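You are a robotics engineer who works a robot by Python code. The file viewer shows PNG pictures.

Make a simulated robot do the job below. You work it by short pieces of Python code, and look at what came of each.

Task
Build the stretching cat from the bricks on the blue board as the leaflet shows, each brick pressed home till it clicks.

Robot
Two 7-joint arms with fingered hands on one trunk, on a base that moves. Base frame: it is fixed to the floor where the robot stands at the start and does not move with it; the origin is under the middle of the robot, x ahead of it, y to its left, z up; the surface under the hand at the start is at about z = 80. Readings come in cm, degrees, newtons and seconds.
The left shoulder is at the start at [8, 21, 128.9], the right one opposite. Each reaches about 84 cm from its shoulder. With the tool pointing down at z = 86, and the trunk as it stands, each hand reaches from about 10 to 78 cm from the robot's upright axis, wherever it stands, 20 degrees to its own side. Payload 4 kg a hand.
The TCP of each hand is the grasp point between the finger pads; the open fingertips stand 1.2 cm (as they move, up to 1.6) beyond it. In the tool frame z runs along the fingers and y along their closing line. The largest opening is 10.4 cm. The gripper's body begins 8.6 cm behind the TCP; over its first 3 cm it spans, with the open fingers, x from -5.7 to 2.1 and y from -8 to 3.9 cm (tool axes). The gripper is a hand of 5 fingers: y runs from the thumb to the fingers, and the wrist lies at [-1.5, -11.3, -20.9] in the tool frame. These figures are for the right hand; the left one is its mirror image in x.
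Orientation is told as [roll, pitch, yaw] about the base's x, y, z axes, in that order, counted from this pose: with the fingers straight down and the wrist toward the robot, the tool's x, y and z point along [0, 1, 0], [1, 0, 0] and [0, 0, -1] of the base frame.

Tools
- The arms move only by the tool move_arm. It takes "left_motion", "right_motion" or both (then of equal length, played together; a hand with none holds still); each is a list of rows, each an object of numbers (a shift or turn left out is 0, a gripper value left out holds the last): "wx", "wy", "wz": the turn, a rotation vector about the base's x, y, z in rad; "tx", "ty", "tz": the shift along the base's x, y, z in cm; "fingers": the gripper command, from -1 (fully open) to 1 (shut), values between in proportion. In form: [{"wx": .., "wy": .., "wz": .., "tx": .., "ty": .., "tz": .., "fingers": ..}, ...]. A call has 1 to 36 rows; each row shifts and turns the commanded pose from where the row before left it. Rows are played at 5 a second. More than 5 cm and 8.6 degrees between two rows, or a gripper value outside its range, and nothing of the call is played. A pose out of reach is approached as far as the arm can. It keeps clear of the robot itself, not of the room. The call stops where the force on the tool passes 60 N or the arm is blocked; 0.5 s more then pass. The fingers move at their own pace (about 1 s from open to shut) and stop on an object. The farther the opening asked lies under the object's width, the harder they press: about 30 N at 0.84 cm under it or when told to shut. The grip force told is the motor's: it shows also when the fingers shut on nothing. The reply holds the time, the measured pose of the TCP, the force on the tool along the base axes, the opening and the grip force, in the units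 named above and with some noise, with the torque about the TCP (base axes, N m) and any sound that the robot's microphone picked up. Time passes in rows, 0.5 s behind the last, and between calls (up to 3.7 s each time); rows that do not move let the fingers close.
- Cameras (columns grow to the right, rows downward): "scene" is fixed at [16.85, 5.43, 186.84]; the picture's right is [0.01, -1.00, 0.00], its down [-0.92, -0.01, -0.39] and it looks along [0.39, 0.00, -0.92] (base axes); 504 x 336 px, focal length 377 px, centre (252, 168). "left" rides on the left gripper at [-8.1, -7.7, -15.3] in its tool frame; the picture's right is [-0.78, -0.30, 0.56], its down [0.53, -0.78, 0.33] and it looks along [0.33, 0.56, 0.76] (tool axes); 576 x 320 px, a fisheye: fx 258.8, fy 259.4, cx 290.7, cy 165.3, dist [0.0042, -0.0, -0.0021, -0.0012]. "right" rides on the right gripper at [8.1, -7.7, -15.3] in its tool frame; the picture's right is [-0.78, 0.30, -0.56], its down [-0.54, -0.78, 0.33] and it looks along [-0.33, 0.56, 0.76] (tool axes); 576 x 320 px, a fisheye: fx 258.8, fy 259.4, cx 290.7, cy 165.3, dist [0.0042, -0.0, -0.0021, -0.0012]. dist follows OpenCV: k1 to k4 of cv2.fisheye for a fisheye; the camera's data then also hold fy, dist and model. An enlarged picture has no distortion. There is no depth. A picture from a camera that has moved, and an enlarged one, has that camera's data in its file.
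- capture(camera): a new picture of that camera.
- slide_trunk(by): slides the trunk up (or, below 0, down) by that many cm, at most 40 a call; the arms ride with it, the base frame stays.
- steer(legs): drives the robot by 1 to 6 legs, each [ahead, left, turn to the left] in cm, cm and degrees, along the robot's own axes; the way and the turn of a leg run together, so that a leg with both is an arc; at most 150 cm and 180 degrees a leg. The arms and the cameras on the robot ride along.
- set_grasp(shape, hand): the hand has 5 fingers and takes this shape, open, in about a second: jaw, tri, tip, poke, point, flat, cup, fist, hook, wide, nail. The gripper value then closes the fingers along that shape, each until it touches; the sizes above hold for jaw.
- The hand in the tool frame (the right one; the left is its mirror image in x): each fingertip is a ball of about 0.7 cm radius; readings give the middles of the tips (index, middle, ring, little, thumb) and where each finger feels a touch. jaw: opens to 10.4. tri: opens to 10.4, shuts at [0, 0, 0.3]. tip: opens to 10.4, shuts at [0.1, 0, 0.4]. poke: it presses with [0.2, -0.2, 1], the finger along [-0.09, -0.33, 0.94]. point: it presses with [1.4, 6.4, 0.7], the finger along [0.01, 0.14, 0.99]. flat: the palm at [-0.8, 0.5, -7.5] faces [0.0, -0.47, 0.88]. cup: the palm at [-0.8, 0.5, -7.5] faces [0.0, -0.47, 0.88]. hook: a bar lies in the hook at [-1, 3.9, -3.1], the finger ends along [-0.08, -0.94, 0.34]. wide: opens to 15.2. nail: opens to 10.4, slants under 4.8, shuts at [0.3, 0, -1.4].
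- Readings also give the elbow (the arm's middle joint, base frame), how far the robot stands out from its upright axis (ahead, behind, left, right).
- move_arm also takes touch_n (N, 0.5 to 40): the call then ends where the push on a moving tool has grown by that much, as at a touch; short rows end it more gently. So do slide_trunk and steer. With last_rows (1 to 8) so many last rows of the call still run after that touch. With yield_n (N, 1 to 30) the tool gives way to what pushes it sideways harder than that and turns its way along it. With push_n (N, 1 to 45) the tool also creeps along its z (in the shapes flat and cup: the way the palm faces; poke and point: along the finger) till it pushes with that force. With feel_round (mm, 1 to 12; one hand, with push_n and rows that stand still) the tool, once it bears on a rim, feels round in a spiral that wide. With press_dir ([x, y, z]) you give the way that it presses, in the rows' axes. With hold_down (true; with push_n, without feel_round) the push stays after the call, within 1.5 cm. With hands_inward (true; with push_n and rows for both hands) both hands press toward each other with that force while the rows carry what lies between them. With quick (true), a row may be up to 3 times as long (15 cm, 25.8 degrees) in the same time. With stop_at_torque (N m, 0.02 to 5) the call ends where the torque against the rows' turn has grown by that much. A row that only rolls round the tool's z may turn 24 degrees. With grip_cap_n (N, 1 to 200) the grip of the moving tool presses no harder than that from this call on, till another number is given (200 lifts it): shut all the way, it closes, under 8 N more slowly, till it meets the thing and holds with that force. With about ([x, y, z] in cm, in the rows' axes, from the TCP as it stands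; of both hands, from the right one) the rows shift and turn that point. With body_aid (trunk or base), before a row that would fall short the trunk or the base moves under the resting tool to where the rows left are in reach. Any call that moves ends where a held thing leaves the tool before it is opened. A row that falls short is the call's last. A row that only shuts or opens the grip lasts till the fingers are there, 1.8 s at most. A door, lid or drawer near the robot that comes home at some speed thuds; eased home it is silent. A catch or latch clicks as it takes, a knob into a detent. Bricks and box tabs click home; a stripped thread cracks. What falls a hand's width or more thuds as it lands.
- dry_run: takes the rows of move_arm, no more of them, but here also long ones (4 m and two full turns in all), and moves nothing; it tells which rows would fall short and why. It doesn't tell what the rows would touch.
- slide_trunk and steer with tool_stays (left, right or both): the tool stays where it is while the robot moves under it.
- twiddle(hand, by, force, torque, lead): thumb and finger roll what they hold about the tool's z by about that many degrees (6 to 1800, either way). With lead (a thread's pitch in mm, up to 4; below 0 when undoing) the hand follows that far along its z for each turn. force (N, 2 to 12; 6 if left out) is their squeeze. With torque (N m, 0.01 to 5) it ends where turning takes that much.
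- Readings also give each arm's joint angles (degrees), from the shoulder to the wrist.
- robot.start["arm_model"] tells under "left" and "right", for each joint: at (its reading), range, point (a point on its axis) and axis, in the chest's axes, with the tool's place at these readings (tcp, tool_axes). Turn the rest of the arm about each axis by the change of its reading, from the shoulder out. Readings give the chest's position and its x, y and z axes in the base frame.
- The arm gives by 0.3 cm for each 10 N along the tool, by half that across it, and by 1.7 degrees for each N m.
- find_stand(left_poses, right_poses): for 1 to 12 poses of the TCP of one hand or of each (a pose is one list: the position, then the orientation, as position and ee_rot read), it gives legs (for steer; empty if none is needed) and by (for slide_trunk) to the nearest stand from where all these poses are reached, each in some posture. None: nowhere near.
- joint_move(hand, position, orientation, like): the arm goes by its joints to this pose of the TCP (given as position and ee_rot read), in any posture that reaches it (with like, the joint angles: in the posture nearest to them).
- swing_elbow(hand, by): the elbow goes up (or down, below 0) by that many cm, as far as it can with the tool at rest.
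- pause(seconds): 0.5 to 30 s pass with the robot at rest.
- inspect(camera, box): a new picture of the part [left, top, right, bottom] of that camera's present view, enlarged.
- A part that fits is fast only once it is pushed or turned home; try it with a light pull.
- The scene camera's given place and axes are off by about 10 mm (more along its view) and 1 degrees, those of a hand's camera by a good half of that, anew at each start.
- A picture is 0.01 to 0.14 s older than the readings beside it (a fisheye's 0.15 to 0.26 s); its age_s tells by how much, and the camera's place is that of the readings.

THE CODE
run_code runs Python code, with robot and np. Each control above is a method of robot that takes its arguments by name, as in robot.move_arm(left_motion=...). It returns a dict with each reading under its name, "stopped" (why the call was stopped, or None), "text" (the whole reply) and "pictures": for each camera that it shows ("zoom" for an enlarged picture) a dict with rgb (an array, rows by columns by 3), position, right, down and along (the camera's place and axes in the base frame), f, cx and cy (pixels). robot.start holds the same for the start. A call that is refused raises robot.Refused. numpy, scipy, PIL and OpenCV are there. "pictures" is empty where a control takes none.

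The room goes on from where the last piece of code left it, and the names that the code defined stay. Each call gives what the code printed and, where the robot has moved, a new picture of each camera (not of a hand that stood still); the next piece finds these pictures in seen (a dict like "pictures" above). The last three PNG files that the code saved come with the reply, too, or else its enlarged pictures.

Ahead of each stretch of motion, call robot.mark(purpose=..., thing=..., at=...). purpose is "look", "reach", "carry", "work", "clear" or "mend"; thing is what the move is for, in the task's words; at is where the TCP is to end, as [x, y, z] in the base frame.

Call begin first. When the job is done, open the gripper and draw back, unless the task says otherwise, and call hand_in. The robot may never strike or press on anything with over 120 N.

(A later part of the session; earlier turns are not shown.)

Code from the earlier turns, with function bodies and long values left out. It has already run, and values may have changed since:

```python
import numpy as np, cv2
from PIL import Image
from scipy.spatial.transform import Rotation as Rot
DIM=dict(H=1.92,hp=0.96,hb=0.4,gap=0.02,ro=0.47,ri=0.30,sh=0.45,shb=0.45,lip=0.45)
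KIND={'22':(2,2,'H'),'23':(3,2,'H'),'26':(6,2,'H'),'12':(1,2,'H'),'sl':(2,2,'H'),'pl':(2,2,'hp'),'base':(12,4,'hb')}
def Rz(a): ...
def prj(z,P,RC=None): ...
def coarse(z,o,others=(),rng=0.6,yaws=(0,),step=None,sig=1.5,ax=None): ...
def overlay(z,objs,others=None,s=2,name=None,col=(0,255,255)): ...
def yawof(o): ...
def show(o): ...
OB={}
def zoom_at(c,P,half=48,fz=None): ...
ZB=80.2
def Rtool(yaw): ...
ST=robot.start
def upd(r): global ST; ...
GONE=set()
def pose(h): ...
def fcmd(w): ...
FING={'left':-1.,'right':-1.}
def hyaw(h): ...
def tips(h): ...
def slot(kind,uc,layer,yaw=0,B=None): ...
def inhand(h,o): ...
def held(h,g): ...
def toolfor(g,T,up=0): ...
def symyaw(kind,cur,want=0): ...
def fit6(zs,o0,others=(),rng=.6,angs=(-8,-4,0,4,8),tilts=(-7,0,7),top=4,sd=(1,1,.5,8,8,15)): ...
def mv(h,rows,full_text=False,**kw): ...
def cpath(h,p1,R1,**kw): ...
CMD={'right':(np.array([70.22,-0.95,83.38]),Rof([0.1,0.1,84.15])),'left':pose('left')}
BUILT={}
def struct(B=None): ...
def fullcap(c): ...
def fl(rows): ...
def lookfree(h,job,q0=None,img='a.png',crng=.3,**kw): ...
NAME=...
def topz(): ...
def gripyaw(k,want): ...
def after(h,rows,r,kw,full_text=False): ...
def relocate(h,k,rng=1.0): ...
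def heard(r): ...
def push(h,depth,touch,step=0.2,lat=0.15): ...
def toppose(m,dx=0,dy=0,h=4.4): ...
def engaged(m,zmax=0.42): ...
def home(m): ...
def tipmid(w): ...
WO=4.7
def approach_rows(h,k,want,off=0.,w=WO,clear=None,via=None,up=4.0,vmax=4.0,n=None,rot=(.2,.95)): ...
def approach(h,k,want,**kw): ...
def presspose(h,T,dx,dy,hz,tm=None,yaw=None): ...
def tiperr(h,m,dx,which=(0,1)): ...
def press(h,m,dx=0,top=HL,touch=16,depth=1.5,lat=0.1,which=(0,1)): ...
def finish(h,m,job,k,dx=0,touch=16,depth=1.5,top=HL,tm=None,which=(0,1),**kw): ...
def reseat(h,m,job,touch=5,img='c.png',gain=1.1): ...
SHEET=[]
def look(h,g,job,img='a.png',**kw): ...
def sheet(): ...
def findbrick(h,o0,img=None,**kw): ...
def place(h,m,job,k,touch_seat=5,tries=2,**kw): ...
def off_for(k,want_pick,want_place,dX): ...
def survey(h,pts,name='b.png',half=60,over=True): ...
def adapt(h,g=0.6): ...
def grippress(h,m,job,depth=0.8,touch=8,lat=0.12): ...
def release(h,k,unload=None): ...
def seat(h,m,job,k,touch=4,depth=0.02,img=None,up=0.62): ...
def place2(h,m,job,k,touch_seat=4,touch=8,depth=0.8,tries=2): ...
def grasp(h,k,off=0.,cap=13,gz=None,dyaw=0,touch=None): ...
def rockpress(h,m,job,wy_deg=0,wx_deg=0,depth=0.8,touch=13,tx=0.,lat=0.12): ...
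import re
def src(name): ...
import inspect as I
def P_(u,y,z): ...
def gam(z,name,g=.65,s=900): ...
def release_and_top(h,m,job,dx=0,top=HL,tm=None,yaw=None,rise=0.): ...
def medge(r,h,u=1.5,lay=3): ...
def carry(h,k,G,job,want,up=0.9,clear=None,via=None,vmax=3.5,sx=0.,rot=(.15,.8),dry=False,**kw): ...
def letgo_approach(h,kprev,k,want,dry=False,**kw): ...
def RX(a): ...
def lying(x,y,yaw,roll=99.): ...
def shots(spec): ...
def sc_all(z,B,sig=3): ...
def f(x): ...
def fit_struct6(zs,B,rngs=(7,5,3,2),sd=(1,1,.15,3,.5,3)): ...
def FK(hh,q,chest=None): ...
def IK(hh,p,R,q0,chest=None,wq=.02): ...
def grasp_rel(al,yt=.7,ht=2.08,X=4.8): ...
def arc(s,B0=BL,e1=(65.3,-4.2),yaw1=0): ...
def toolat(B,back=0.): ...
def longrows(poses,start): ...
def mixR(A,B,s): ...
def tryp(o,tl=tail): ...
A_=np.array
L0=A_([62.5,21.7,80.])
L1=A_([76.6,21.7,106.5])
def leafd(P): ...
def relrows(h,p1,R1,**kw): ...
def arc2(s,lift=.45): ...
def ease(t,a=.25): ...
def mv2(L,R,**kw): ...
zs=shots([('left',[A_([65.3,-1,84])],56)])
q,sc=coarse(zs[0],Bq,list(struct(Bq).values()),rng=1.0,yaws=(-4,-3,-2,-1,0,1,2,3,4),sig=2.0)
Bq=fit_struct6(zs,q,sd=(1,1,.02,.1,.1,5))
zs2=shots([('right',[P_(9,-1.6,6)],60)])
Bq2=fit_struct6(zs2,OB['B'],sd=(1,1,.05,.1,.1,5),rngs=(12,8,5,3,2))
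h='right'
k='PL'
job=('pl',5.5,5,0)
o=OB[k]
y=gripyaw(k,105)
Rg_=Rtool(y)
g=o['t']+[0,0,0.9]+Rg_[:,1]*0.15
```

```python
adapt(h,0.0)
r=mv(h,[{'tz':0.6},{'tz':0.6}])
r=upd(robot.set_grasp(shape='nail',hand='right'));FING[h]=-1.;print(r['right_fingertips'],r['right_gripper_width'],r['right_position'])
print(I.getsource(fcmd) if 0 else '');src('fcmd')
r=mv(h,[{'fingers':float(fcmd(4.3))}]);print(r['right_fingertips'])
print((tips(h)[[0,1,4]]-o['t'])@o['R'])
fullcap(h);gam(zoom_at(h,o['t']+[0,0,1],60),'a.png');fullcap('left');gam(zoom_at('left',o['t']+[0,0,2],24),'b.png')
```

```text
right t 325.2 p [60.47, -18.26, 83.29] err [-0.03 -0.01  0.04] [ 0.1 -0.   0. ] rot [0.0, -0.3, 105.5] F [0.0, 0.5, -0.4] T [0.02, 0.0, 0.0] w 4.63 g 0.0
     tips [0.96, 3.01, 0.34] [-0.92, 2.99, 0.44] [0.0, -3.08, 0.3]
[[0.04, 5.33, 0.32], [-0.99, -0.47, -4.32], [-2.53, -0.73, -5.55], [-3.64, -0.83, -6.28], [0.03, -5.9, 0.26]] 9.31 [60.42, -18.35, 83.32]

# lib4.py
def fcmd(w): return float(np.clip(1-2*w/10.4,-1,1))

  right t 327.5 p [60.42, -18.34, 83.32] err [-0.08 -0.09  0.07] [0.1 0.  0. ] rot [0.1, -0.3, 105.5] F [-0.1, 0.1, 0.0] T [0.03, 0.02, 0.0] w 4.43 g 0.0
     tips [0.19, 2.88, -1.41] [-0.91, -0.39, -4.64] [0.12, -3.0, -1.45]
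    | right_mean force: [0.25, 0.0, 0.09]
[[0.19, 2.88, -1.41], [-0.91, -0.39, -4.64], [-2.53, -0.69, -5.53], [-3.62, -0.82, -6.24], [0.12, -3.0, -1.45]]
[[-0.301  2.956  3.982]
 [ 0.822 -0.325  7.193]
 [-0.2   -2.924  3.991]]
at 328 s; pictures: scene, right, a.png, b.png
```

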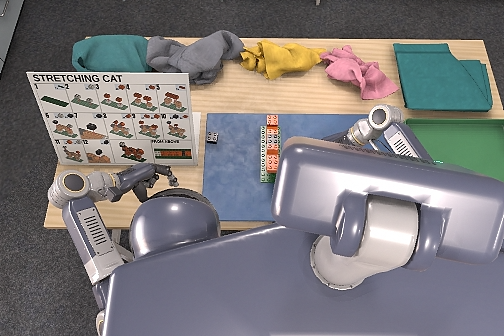

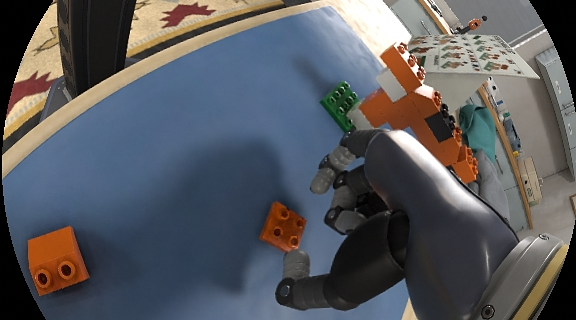

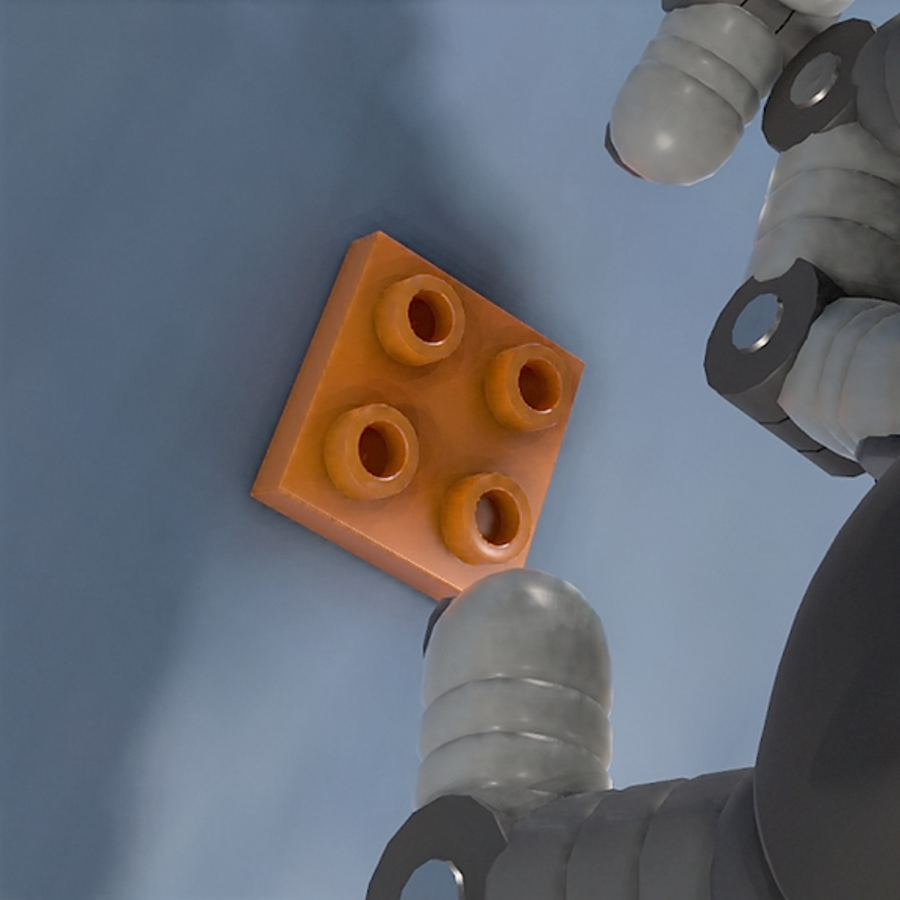

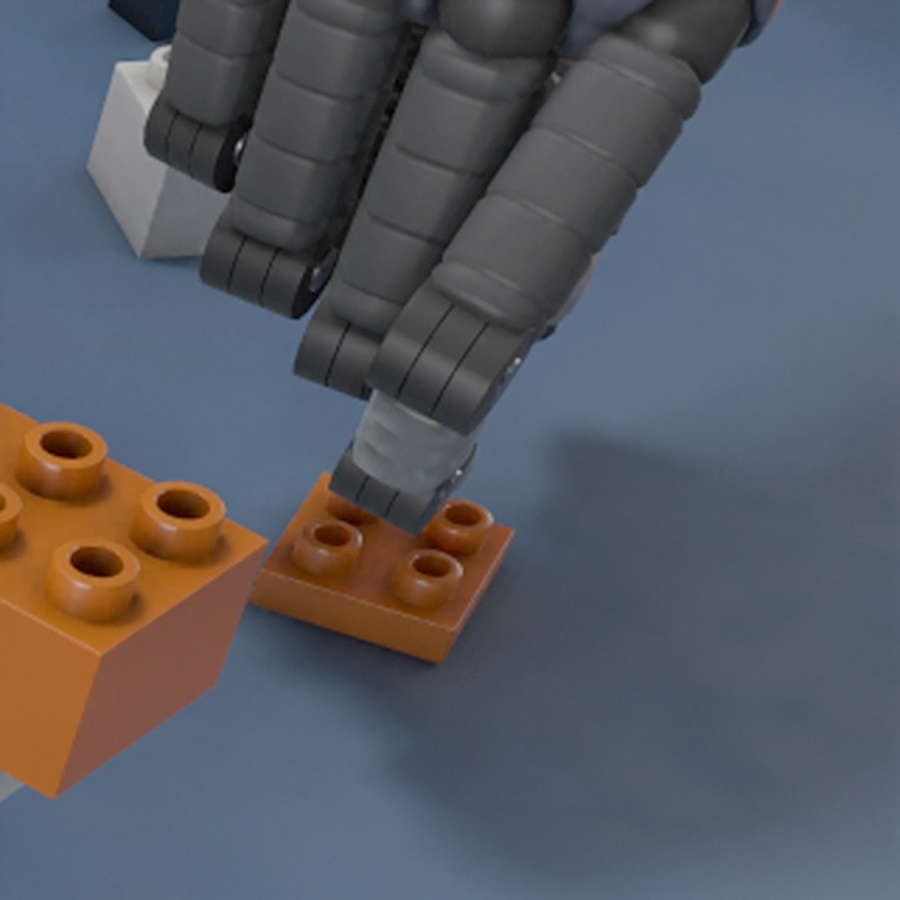

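```python
tm=tips(h)[[0,4]].mean(0);d=o['t']+[0,0,1.15]-tm
robot.mark(purpose='reach',thing=NAME['P'],at=(pose(h)[0]+d-[0,0,.35]).tolist())
rows=[dict(tx=d[0]*f,ty=d[1]*f,tz=d[2]*g_) for f,g_ in((.5,.2),(.5,.35),(0,.3),(0,.15))]+[{'tz':-.15}]*4+[{}]
r=mv(h,fl(rows),touch_n=2.5)
print(((tips(h)[[0,4]]-o['t'])@o['R']).round(2))
if r['stopped']:
    r=mv(h,[{},{},{'fingers':1.0}],push_n=3,grip_cap_n=7)
    print(((tips(h)[[0,4]]-o['t'])@o['R']).round(2),r['right_fingertips'])
fullcap(h);z=zoom_at(h,o['t']+[0,0,.5],50);gam(z,'a.png');fullcap('left');gam(zoom_at('left',o['t']+[0,0,1],24),'b.png')
```

```text
right t 330.0 p [60.84, -18.09, 80.19] err [0.15 0.12 0.03] [0. 0. 0.] rot [0.1, -0.2, 105.5] F [0.1, -0.9, 1.1] T [0.0, 0.02, 0.03] w 4.42 g 0.1
     tips [0.19, 2.88, -1.41] [-0.91, -0.39, -4.64] [0.12, -3.0, -1.45]
    | right_touch: [-, -, -, -, [-0.16, -2.35, -0.72]]
    | stopped in row 8 (right hand): the force on the tool changed by as much as was asked; the commanded pose now lies on the row's line, as far along as the tool got
[[ 0.17  3.09  0.85]
 [ 0.27 -2.79  0.87]]
  right t 331.7 p [60.72, -18.09, 80.3] err [0.03 0.12 0.  ] [0.1 0.  0. ] rot [0.1, -0.3, 105.5] F [-1.2, 1.6, 2.6] T [-0.02, -0.01, 0.01] w 2.95 g 3.9
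     tips [0.21, 1.58, -1.33] [-0.91, -0.39, -4.64] [0.05, -2.79, -1.49]
    | right_mean force: [-0.12, 1.35, 2.35]
    | right_touch: [[0.52, 1.17, -0.93], -, -, -, [0.0, -2.27, -1.13]]
[[ 0.04  1.82  0.88]
 [ 0.22 -2.55  1.01]] [[0.21, 1.58, -1.33], [-0.91, -0.39, -4.64], [-2.53, -0.69, -5.53], [-3.62, -0.82, -6.24], [0.05, -2.79, -1.49]]
at 332 s; pictures: scene, right, a.png, b.png
```

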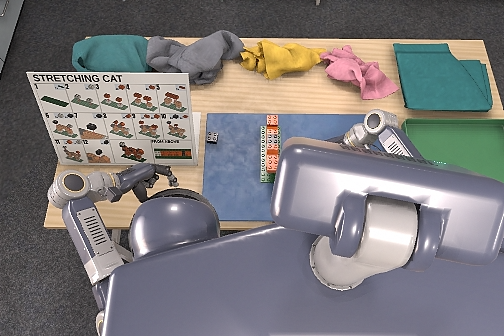

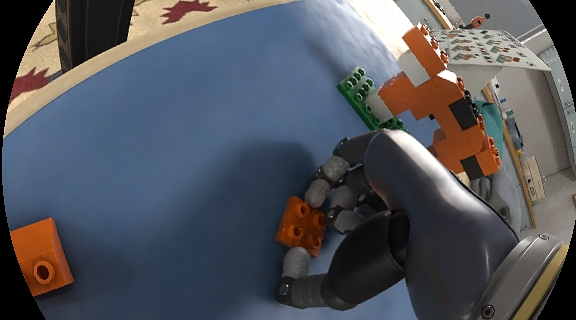

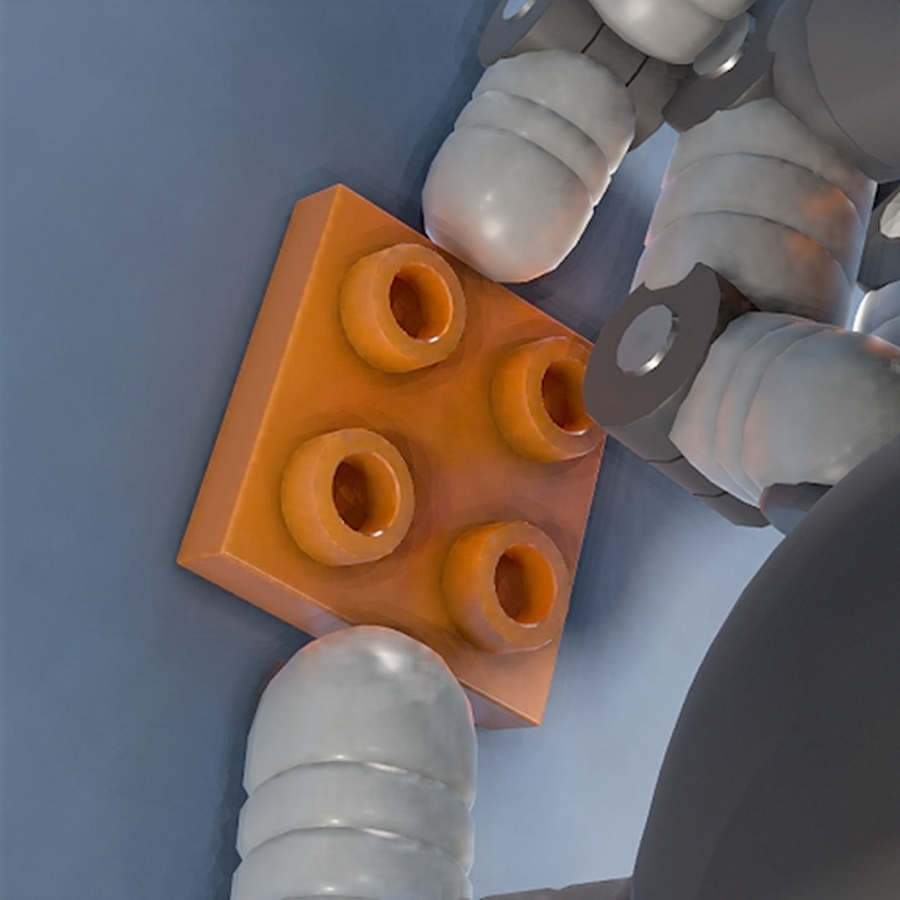

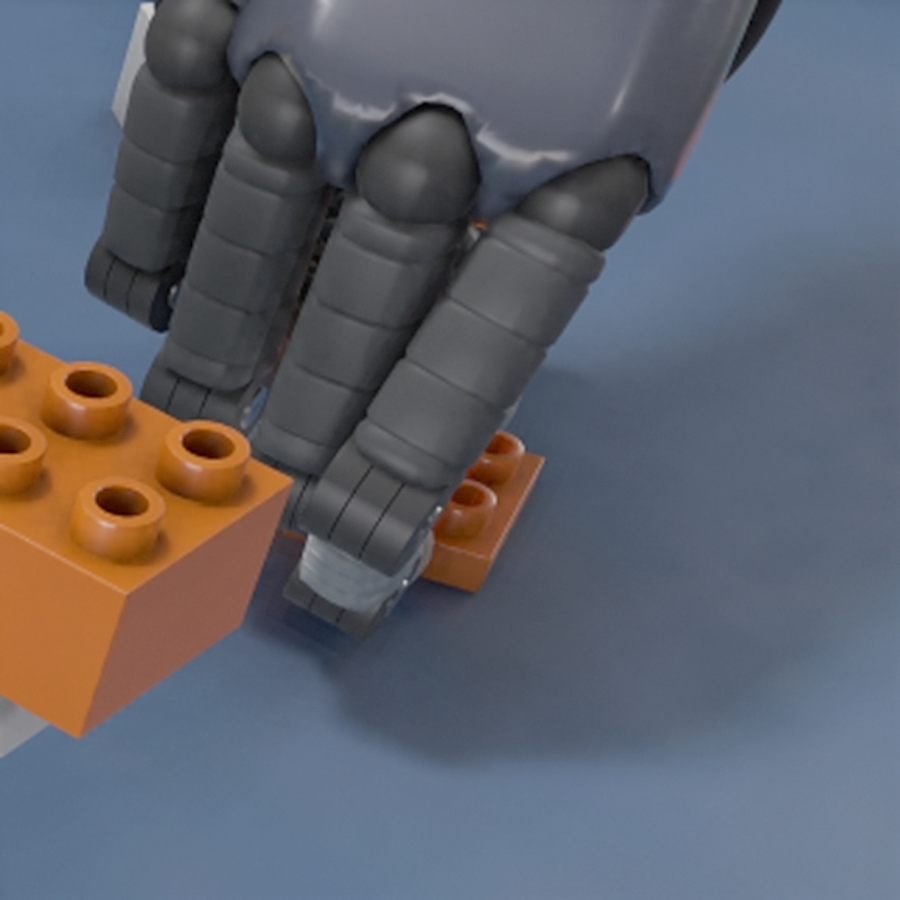

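```python
r=mv(h,[{'fingers':1.0},{}],push_n=3,grip_cap_n=7)
fullcap(h);z=zoom_at(h,o['t']+[0,0,.5],50);z['caps']=[(tips(h)[0],.9),(tips(h)[4],1.0)]
q,info=fit6([z],dict(o,t=o['t']+o['R'][:,1]*-.35),tilts=(0,),angs=(-4,0,4));print(show(q),info);G=inhand(h,q);print(G['t'])
robot.mark(purpose='carry',thing=NAME['P'],at=toolfor(G,slot(*job))[0].tolist())
r=mv(h,[{'tz':.8}]*3+[{}]);GONE.add(k)
fullcap(h);z2=zoom_at(h,held(h,G)['t']+[0,0,.5],50);z2['caps']=[(tips(h)[0],.9),(tips(h)[4],1.0)]
q2,info=fit6([z2],held(h,G),tilts=(-8,0,8),angs=(-4,0,4));print(show(q2),info,inhand(h,q2)['t'])
Image.fromarray(np.hstack([overlay(z,[q],s=1.3),overlay(z2,[q2],s=1.3)])).save('a.png')
```

```text
right t 332.6 p [60.8, -18.4, 80.12] err [ 0.11 -0.19  0.  ] [0. 0. 0.] rot [0.1, -0.2, 105.5] F [1.1, -1.8, 2.6] T [0.04, 0.05, 0.03] w 2.53 g 7.2
     tips [0.25, 1.64, -1.35] [-0.9, -0.38, -5.49] [0.2, -2.52, -1.4]
    | right_mean force: [1.09, -0.95, 3.56]
    | right_touch: [[0.06, 1.29, -0.98], -, -, -, [-0.03, -1.9, -1.05]]
pl t=[ 60.669 -18.855  80.842] rpy=[ 0.14 -0.26 17.04] {'inl': 0.86, 'n': 176, 'mad': 0.24}
[ 0.2   -0.442 -0.607]
  right t 333.7 p [60.7, -18.14, 82.7] err [0.01 0.07 0.18] [ 0.1  0.  -0.1] rot [0.1, -0.3, 105.4] F [0.2, 1.0, -0.1] T [-0.01, 0.02, -0.03] w 2.48 g 7.1
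     tips [0.25, 1.64, -1.35] [-0.91, -0.32, -5.84] [0.2, -2.52, -1.4]
    | right_touch: [[0.06, 1.36, -0.91], -, -, -, [0.01, -1.87, -0.83]]
pl t=[ 60.665 -18.681  83.05 ] rpy=[ 0.03 -4.54 15.65] {'inl': 0.91, 'n': 182, 'mad': 0.21} [ 0.211 -0.425 -0.526]
at 334 s; pictures: scene, right, a.png
```

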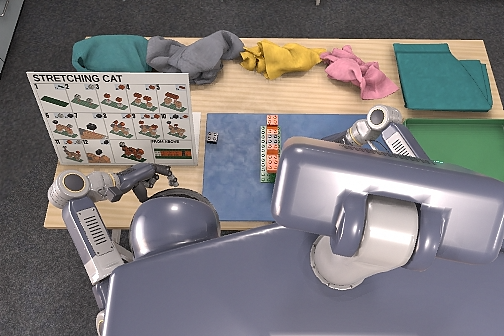

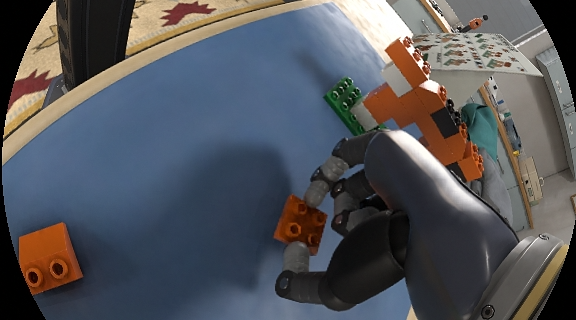

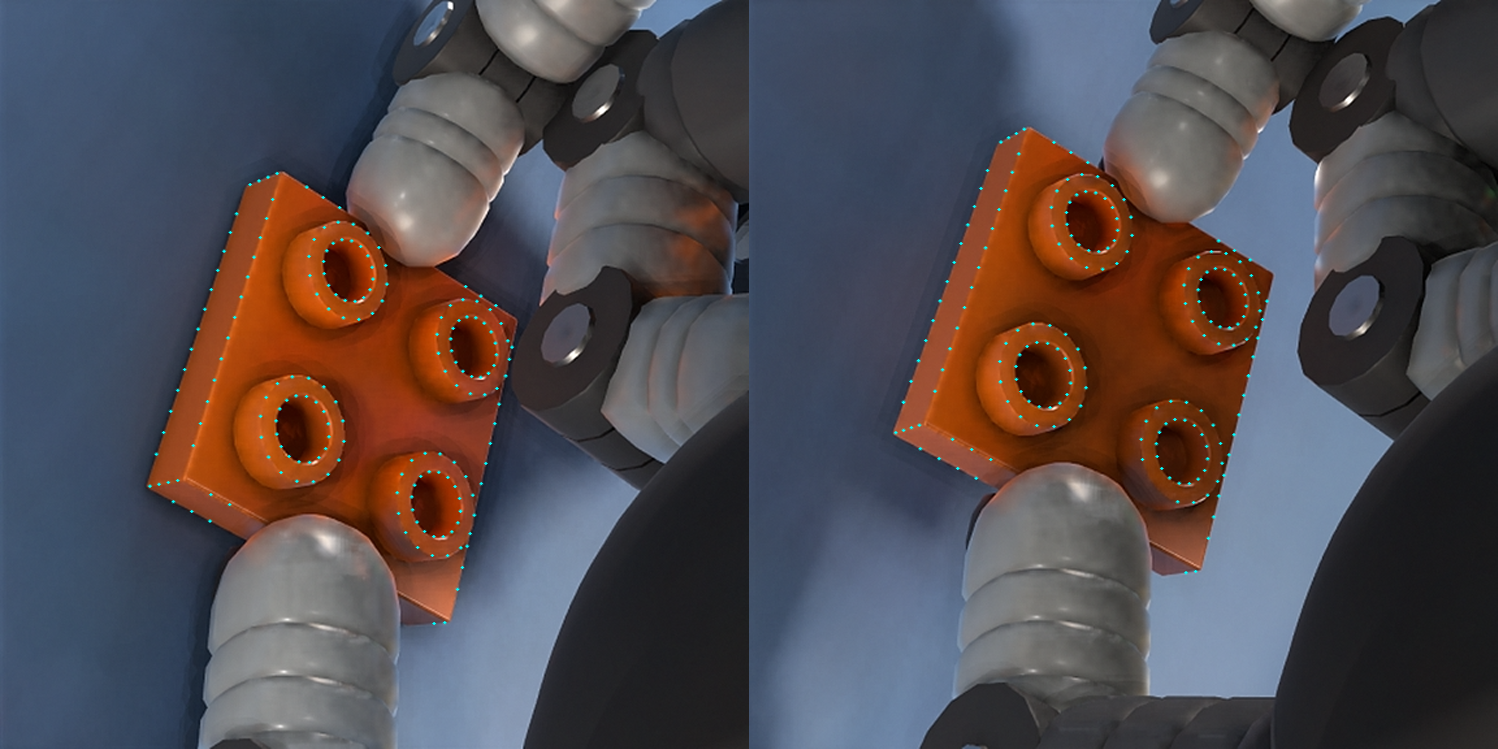

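```python
def spheres(h,G=None,w=None):
    T=np.array(ST[h+'_fingertips'],float);c=[];nail=ST[h+'_shape']=='nail' and T[0][2]<-.8
    if w is not None and not nail:
        for i,s in((0,1),(1,1),(4,-1)):
            if T[i][2]>-2:T[i][1]=s*(w/2+.75)
    for i,s in((0,1),(1,1),(4,-1)):
        if T[i][2]<-2.5:c+=[(T[i]+[0,1,1.2],1.0),(T[i]+[0,3,1.6],1.1)];continue
        if nail:c+=[(T[i],.85),(T[i]+[0,s*1.0,-.2],.9),(T[i]+[0,s*2.0,-.5],1.0),(T[i]+[0,s*2.6,-2.5],1.1)]
        else:c+=[(T[i]+[0,0,.12],.8 if s>0 else .9),(T[i]+[0,s*.6,-.9],.9),(T[i]+[0,s*1.1,-1.8],.95),(T[i]+[0,s*1.3,-3],1.05),(T[i]+[0,s*1.3,-4.5],1.2)]
    for i in(2,3):c+=[(T[i]+[0,1,1.0],1.0),(T[i]+[0,3,1.4],1.05)]
    if G:
        nx,ny,hk=KIND[G['kind']]
        for x in np.linspace(-nx*.8,nx*.8,2*nx+1):
            for y in np.linspace(-ny*.8,ny*.8,5):c.append((G['t']+G['R']@[x,y,0],0.))
    return np.array([a for a,_ in c]),np.array([b for _,b in c])
def boxdist(P,o):
    nx,ny,hk=KIND[o['kind']];q=(P-o['t'])@o['R'];hh=DIM[hk]
    def bd(lo,hi):
        d=np.maximum(lo-q,q-hi);return np.linalg.norm(np.maximum(d,0),axis=-1)+np.minimum(d.max(-1),0)
    return np.minimum(bd(A_([-nx*.8,-ny*.8,0]),A_([nx*.8,ny*.8,hh])),bd(A_([-nx*.8+.33,-ny*.8+.33,0]),A_([nx*.8-.33,ny*.8-.33,hh+.45])))
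def clearance(h,rows,G=None,w=None,skip=(),start=None,show_=True):
    C,r_=spheres(h,G,w);p,R=start or pose(h);objs={k:v for k,v in {**{a:b for a,b in OB.items() if a not in GONE},**struct()}.items() if k not in skip};out=[]
    for x in rows:
        d=A_([x.get(a,0) for a in('tx','ty','tz')]);wv=A_([x.get(a,0) for a in('wx','wy','wz')]);best=(99,'')
        for f in(.25,.5,.75,1):
            P=p+f*d+C@(Rot.from_rotvec(wv*f).as_matrix()@R).T
            for kk,o_ in objs.items():
                v=(boxdist(P,o_)-r_).min()
                if v<best[0]:best=(v,kk)
        out.append(best);p=p+d;R=Rot.from_rotvec(wv).as_matrix()@R
    if show_:print('clear:',' '.join('%.1f%s'%b for b in out))
    return A_([b[0] for b in out])
def carry(h,k,G,job,want,up=0.9,clear=None,via=None,vmax=3.5,sx=0.,rot=(.15,.8),dry=False,**kw):
    T=slot(*job);cur=yawof(held(h,G))+want-hyaw(h);T=dict(T,R=T['R']@Rz(symyaw(G['kind'],cur-yawof(T))))
    p1,R1=toolfor(G,T,up);p1=p1+OB['B']['R'][:,0]*sx;p0=CMD[h][0];zc=clear or p1[2]+2.2
    if via is None: via=[np.r_[p0[:2],max(p0[2]+4.0,zc-3.0)],np.r_[(p0[:2]+p1[:2])/2,zc+.6],np.r_[p1[:2],zc]]
    rows=cpath(h,p1,R1,via=via,rot=rot,vmax=vmax);c=clearance(h,rows,G)
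    d=robot.dry_run(**{h+'_motion':rows});print(len(rows),p1,d['text'].split('\n')[0][:300])
    if dry or not d['text'].startswith('every row is in reach') or c.min()<.2:return None
    robot.mark(purpose='carry',thing=NAME[k[0]],at=toolfor(G,T)[0].tolist())
    r=mv(h,rows+[{},{},{}])
    return look(h,G,job,crng=.5,tilts=(-4,0,4),angs=(-6,-3,0,3,6),**kw)
G=inhand(h,q2);adapt(h,.6);SHEET.clear()
m=carry(h,k,G,job,90,up=1.0,vmax=3.0,extra=[P_(8.5,-1,9.5)])
```

```text
clear: 5.5W3 5.7W3 6.6W3 8.3W3 8.2S1 6.2S1 4.4S1 3.4K2 2.8K2 2.0K2 1.0K2 0.5K2
12 [65.473 -0.696 91.462] every row is in reach
  right t 337.5 p [65.41, -0.72, 91.4] err [-0.06 -0.02 -0.06] [-0.1 -0.  -0. ] rot [4.6, 0.0, 89.3] F [-0.3, -0.4, -0.7] T [0.0, -0.01, 0.0] w 2.47 g 7.2
     tips [0.31, 1.88, -1.32] [-0.91, -0.32, -5.84] [0.02, -2.41, -1.44]
    | right_mean force: [-0.09, -0.04, 0.03]
    | right_touch: [[0.0, 1.28, -0.87], -, -, -, [-0.07, -1.88, -0.93]]
register r102 [-0.059 -0.035  0.128 -0.161  0.058 -0.023] mad 0.4 n 1375 inl 0.81
plate [65.296 -1.039] -0.66 | HELD rel [ 0.126 -0.072  0.712] [-0.669 -2.325  2.513] {'inl': 0.9, 'n': 179, 'mad': 0.23} in tool [ 0.129 -0.433 -0.523]
at 338 s; pictures: scene, right, a.png
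```

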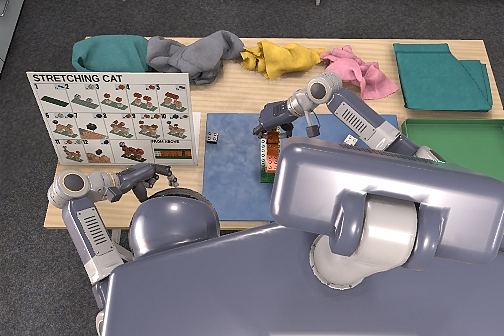

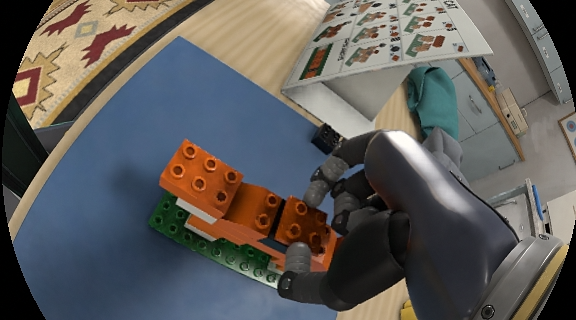

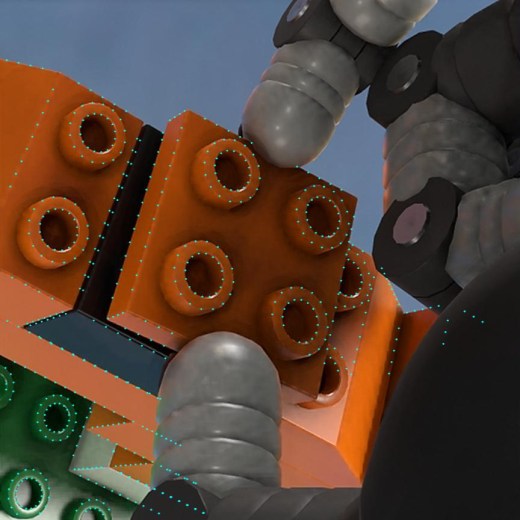

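```python
_look=look
def look(h,g,job,extra=None,**kw):
    if extra is None and job[0]=='pl':extra=[P_(8.5,-1,9.5)]
    return _look(h,g,job,extra=extra,**kw)
m=seat(h,m,job,k,touch=3,up=0.66,depth=0.0);print(engaged(m),m['click'])
```

```text
right t 339.6 p [65.37, -0.42, 90.88] err [0.02 0.2  0.  ] [0.2 0.1 0.1] rot [7.1, -0.8, 86.9] F [0.3, -0.3, -0.2] T [-0.02, -0.03, 0.01] w 2.47 g 6.8
     tips [0.31, 1.88, -1.32] [-0.91, -0.32, -5.84] [0.02, -2.41, -1.44]
    | right_touch: [[0.03, 1.25, -0.79], -, -, -, [-0.05, -1.88, -0.9]]
    | stopped in row 8 (right hand): the force on the tool changed by as much as was asked; the commanded pose now lies on the row's line, as far along as the tool got
Traceback (most recent call last):
  File "code59", line 4, in look
    m=_look(h,g,job,img='tmp_view.jpg',**kw);im=np.array(Image.open('tmp_view.jpg'));SHEET.append(cv2.resize(im[:,:im.shape[1]//2],(520,520),interpolation=cv2.INTER_AREA));sheet();return m
  File "code59", line 4, in look
    m=_look(h,g,job,img='tmp_view.jpg',**kw);im=np.array(Image.open('tmp_view.jpg'));SHEET.append(cv2.resize(im[:,:im.shape[1]//2],(520,520),interpolation=cv2.INTER_AREA));sheet();return m
  File "code59", line 4, in look
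    m=_look(h,g,job,img='tmp_view.jpg',**kw);im=np.array(Image.open('tmp_view.jpg'));SHEET.append(cv2.resize(im[:,:im.shape[1]//2],(520,520),interpolation=cv2.INTER_AREA));sheet();return m
RecursionError: maximum recursion depth exceeded
at 340 s; pictures: scene, right
```

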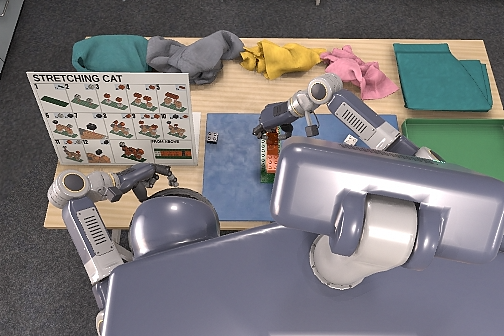

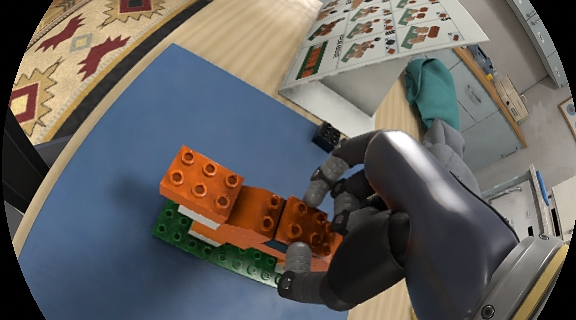

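```python
t=open('lib8.py').read();code=re.search(r'^def look\(.*?(?=^\S|\Z)',t,re.M|re.S).group(0).replace('def look(','def look_core(');exec(code,globals())
def look(h,g,job,extra=None,img=None,**kw):
    if extra is None and job[0]=='pl':extra=[P_(8.5,-1,9.5)]
    m=look_core(h,g,job,extra=extra,img='tmp_view.jpg',**kw);im=np.array(Image.open('tmp_view.jpg'));SHEET.append(cv2.resize(im[:,:im.shape[1]//2],(520,520),interpolation=cv2.INTER_AREA));sheet();return m
m=look(h,m['g'],job,crng=.3,tilts=(-4,0,4),angs=(-3,0,3));print(engaged(m))
```

```text
register r103 [ 0.002 -0.051  0.054 -0.156 -0.056 -0.073] mad 0.38 n 1339 inl 0.82
plate [65.266 -0.946] -0.72 | HELD rel [ 0.008 -0.008  0.302] [ 0.205  0.309 -0.092] {'inl': 0.87, 'n': 173, 'mad': 0.21} in tool [ 0.105 -0.42  -0.521]
True
at 340 s; pictures: a.png
```

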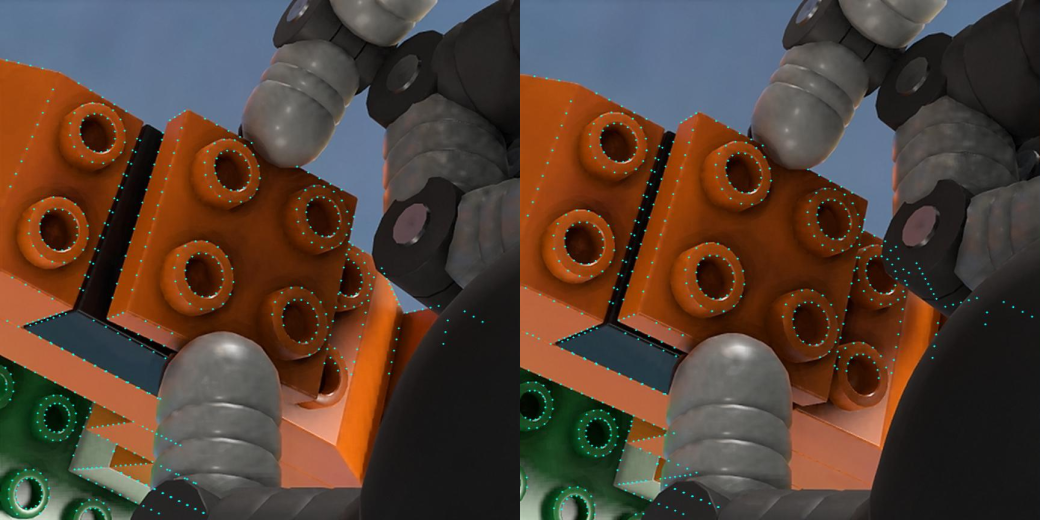

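```python
HP_=DIM['hp'];T=m['T'];hz=HP_+0.45+0.72+0.3+0.6;pb,Rb=presspose(h,T,0,0,hz)
robot.mark(purpose='work',thing=NAME['P'],at=(pb-[0,0,1.0]).tolist())
r=mv(h,[{'fingers':float(fcmd(4.5))}])
p0=CMD[h][0];ph=pb+[0,0,1.0]
rows=cpath(h,ph,Rb,via=[np.r_[p0[:2],ph[2]]],n=6,rot=(.3,.95))
BUILT['PL']=job;c=clearance(h,rows);del BUILT['PL']
if c.min()>.15:
    r=mv(h,rows)
    r=upd(robot.set_grasp(shape='tri',hand='right'));FING[h]=-1.
    r=mv(h,[{'fingers':float(fcmd(WO))},{'tz':-.5},{'tz':-.5},{}])
    m=lookfree(h,job,q0=m['q'],tilts=(-4,0,4),angs=(0,))
```

```text
right t 341.1 p [65.46, -0.76, 90.94] err [ 0.11 -0.14  0.06] [0.2 0.1 0.1] rot [7.1, -0.8, 86.9] F [0.2, 0.6, -0.6] T [-0.04, 0.02, -0.01] w 4.47 g 0.0
     tips [0.14, 2.94, -1.37] [-0.91, -0.35, -4.69] [0.19, -3.01, -1.51]
    | right_mean force: [-0.17, 0.24, 0.17]
clear: 0.7PL 1.1PL 2.1PL 2.9PL 3.5PL 3.6PL
  right t 342.6 p [65.28, -4.04, 95.17] err [0.03 0.01 0.04] [ 0.3  0.1 -0.2] rot [0.1, -0.3, 89.1] F [-0.4, -0.7, 0.0] T [-0.02, 0.03, -0.01] w 4.46 g 0.2
     tips [0.14, 2.94, -1.37] [-0.91, -0.35, -4.69] [0.19, -3.01, -1.51]
  right t 345.9 p [65.14, -4.14, 94.12] err [-0.11 -0.09 -0.01] [ 0.2  0.2 -0.2] rot [0.2, -0.2, 89.1] F [0.7, -0.1, -0.8] T [0.02, 0.0, 0.0] w 4.69 g 0.0
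     tips [0.73, 3.02, 0.44] [-0.89, 3.14, 0.42] [0.0, -3.17, 0.32]
register r104 [-0.064 -0.029  0.025 -0.075  0.136 -0.009] mad 0.38 n 1812 inl 0.79
plate [65.24  -0.934] -0.58 | HELD rel [0.026 0.012 0.257] [ 0.273  0.254 -0.247] {'inl': 0.81, 'n': 134, 'mad': 0.19} in tool [-0.028  3.124  2.797]
   tips on brick [[-0.73, -0.09, 2.62], [0.89, 0.02, 2.63], [-0.03, -6.29, 2.72]]
at 346 s; pictures: scene, right, a.png
```

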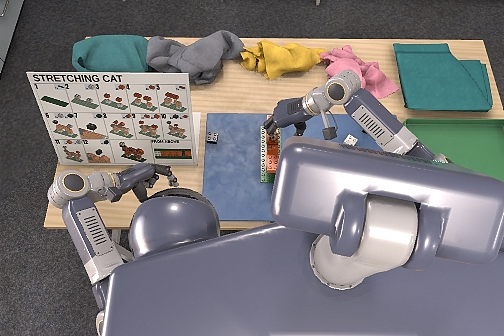

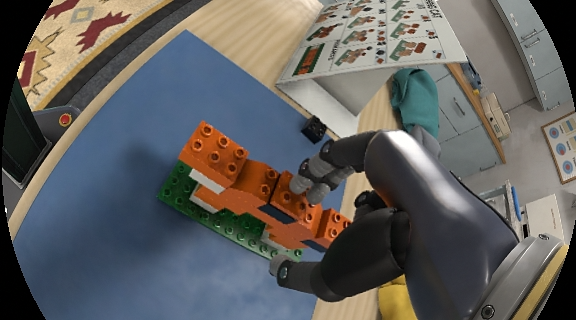

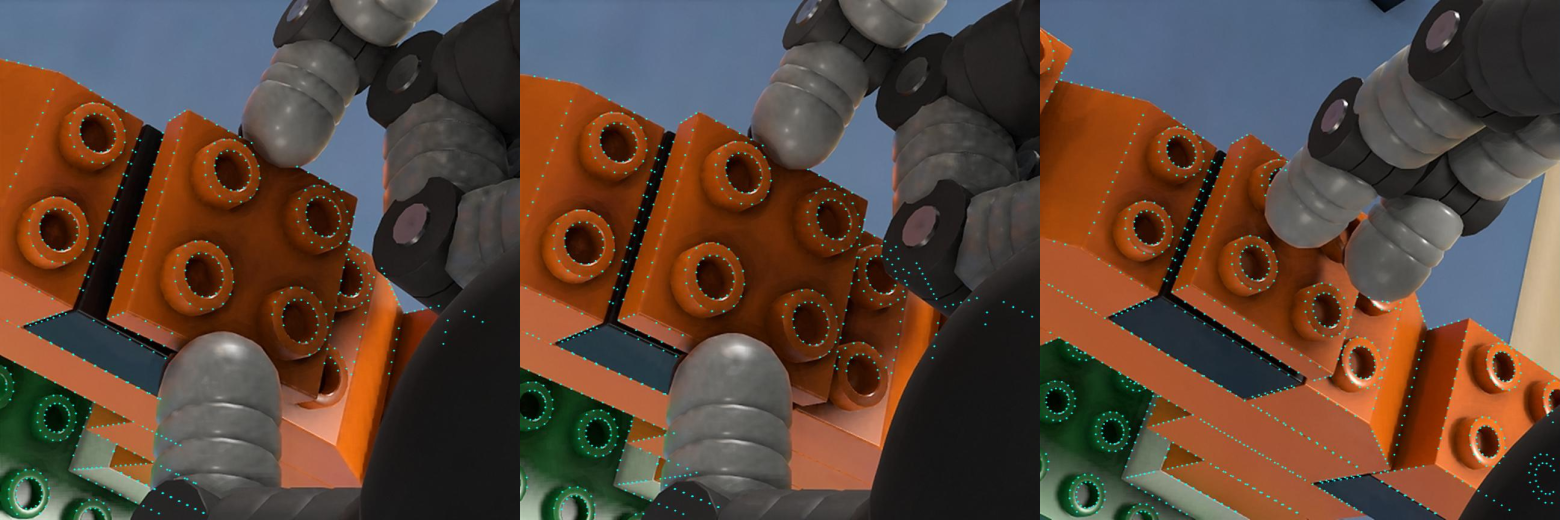

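```python
r=press(h,m,dx=0,top=HP_,touch=24,depth=1.6)
m=lookfree(h,job,q0=slot(*job),tilts=(0,),angs=(0,))
ok=bool(heard(r)) and home(m);print(ok)
if heard(r):BUILT['PL']=job
fullcap('left');gam(zoom_at('left',P_(5.5,1.6,10),16),'b.png')
```

```text
press: tips off by [ 0.09 -0.04] gap 0.62
  right t 348.4 p [65.24, -3.96, 92.99] err [0.06 0.22 1.08] [ 1.7 -0.2 -0.3] rot [-0.2, -1.7, 89.0] F [-1.0, 0.0, 17.6] T [0.52, -0.04, 0.05] w 4.74 g 0.0
     tips [0.85, 3.05, 0.31] [-0.92, 3.02, 0.27] [0.0, -3.17, 0.32]
    | right_touch: [[0.82, 3.07, 0.8], [-0.91, 3.01, 0.79], -, -, -]
    | heard: click
register r105 [-0.037 -0.049  0.058 -0.13   0.057 -0.036] mad 0.39 n 1603 inl 0.81
plate [65.254 -0.953] -0.62 | HELD rel [ 0.039  0.029 -0.07 ] [ 0.043 -0.583 -0.245] {'inl': 0.71, 'n': 105, 'mad': 0.24} in tool [-0.01   3.002  1.918]
   tips on brick [[-0.83, 0.04, 1.53], [0.94, -0.0, 1.58], [-0.02, -6.18, 1.37]]
True
at 348 s; pictures: scene, right, a.png, b.png
```

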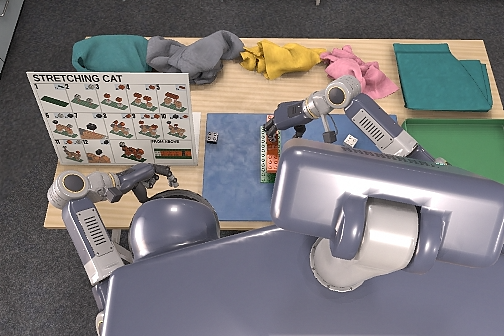

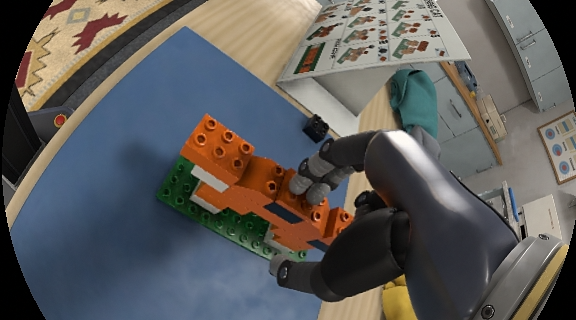

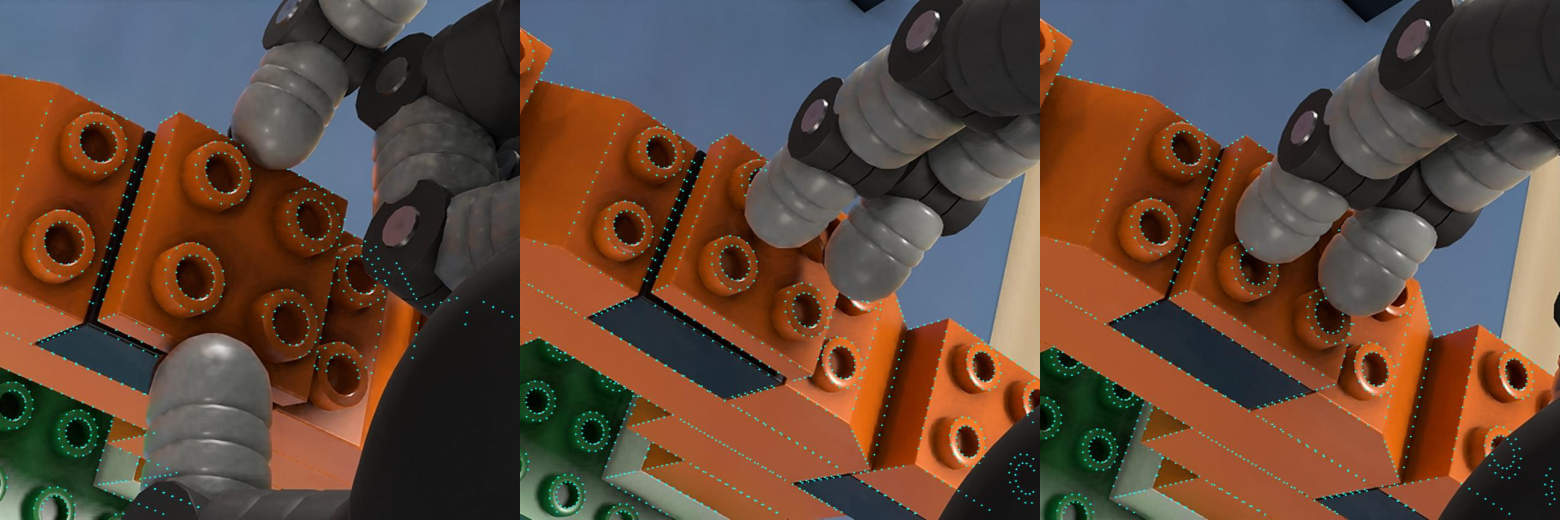

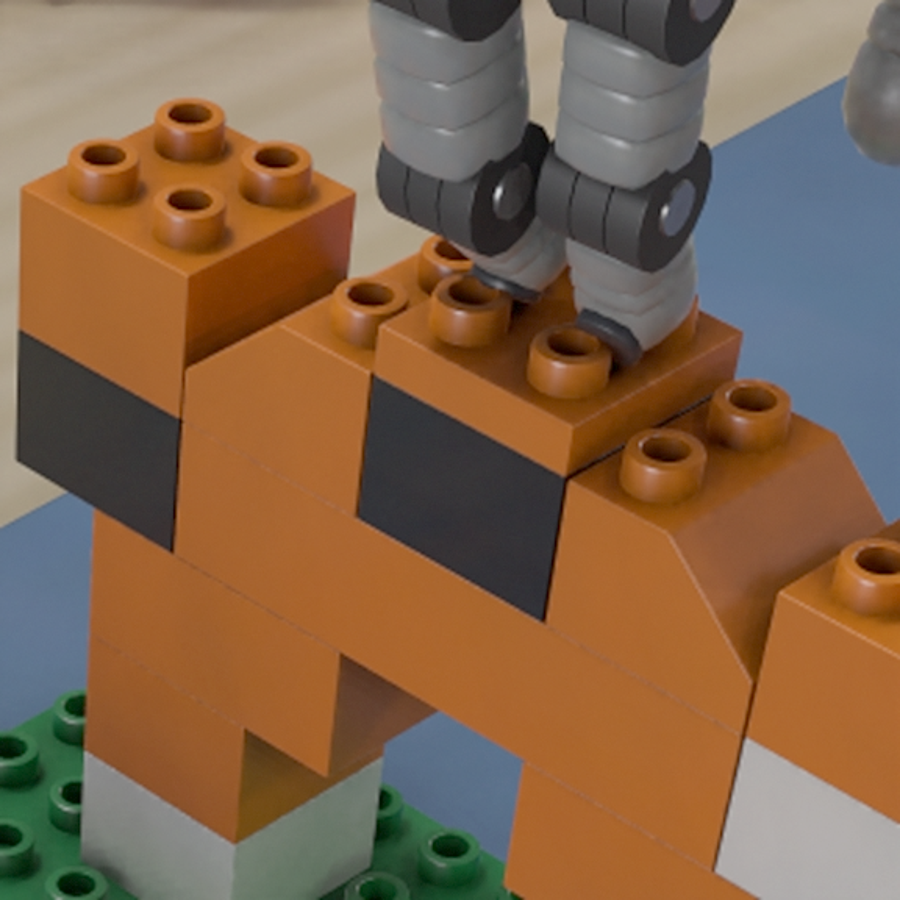

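```python
fullcap('left');fullcap('right')
ims=[]
for hh in('left','right'):
    z=zoom_at(hh,A_([70,21.7,90]),110);im=cv2.resize(z['rgb'],None,fx=1.4,fy=1.4)
    for t_ in np.linspace(0,1,15):
        u=prj(z,L0+t_*(L1-L0))[0]*1.4;cv2.circle(im,(int(u[0]),int(u[1])),3,(255,0,0),-1)
    ims.append(im)
Image.fromarray(np.hstack(ims)).save('a.png')
```

```text
at 348 s; pictures: a.png
```

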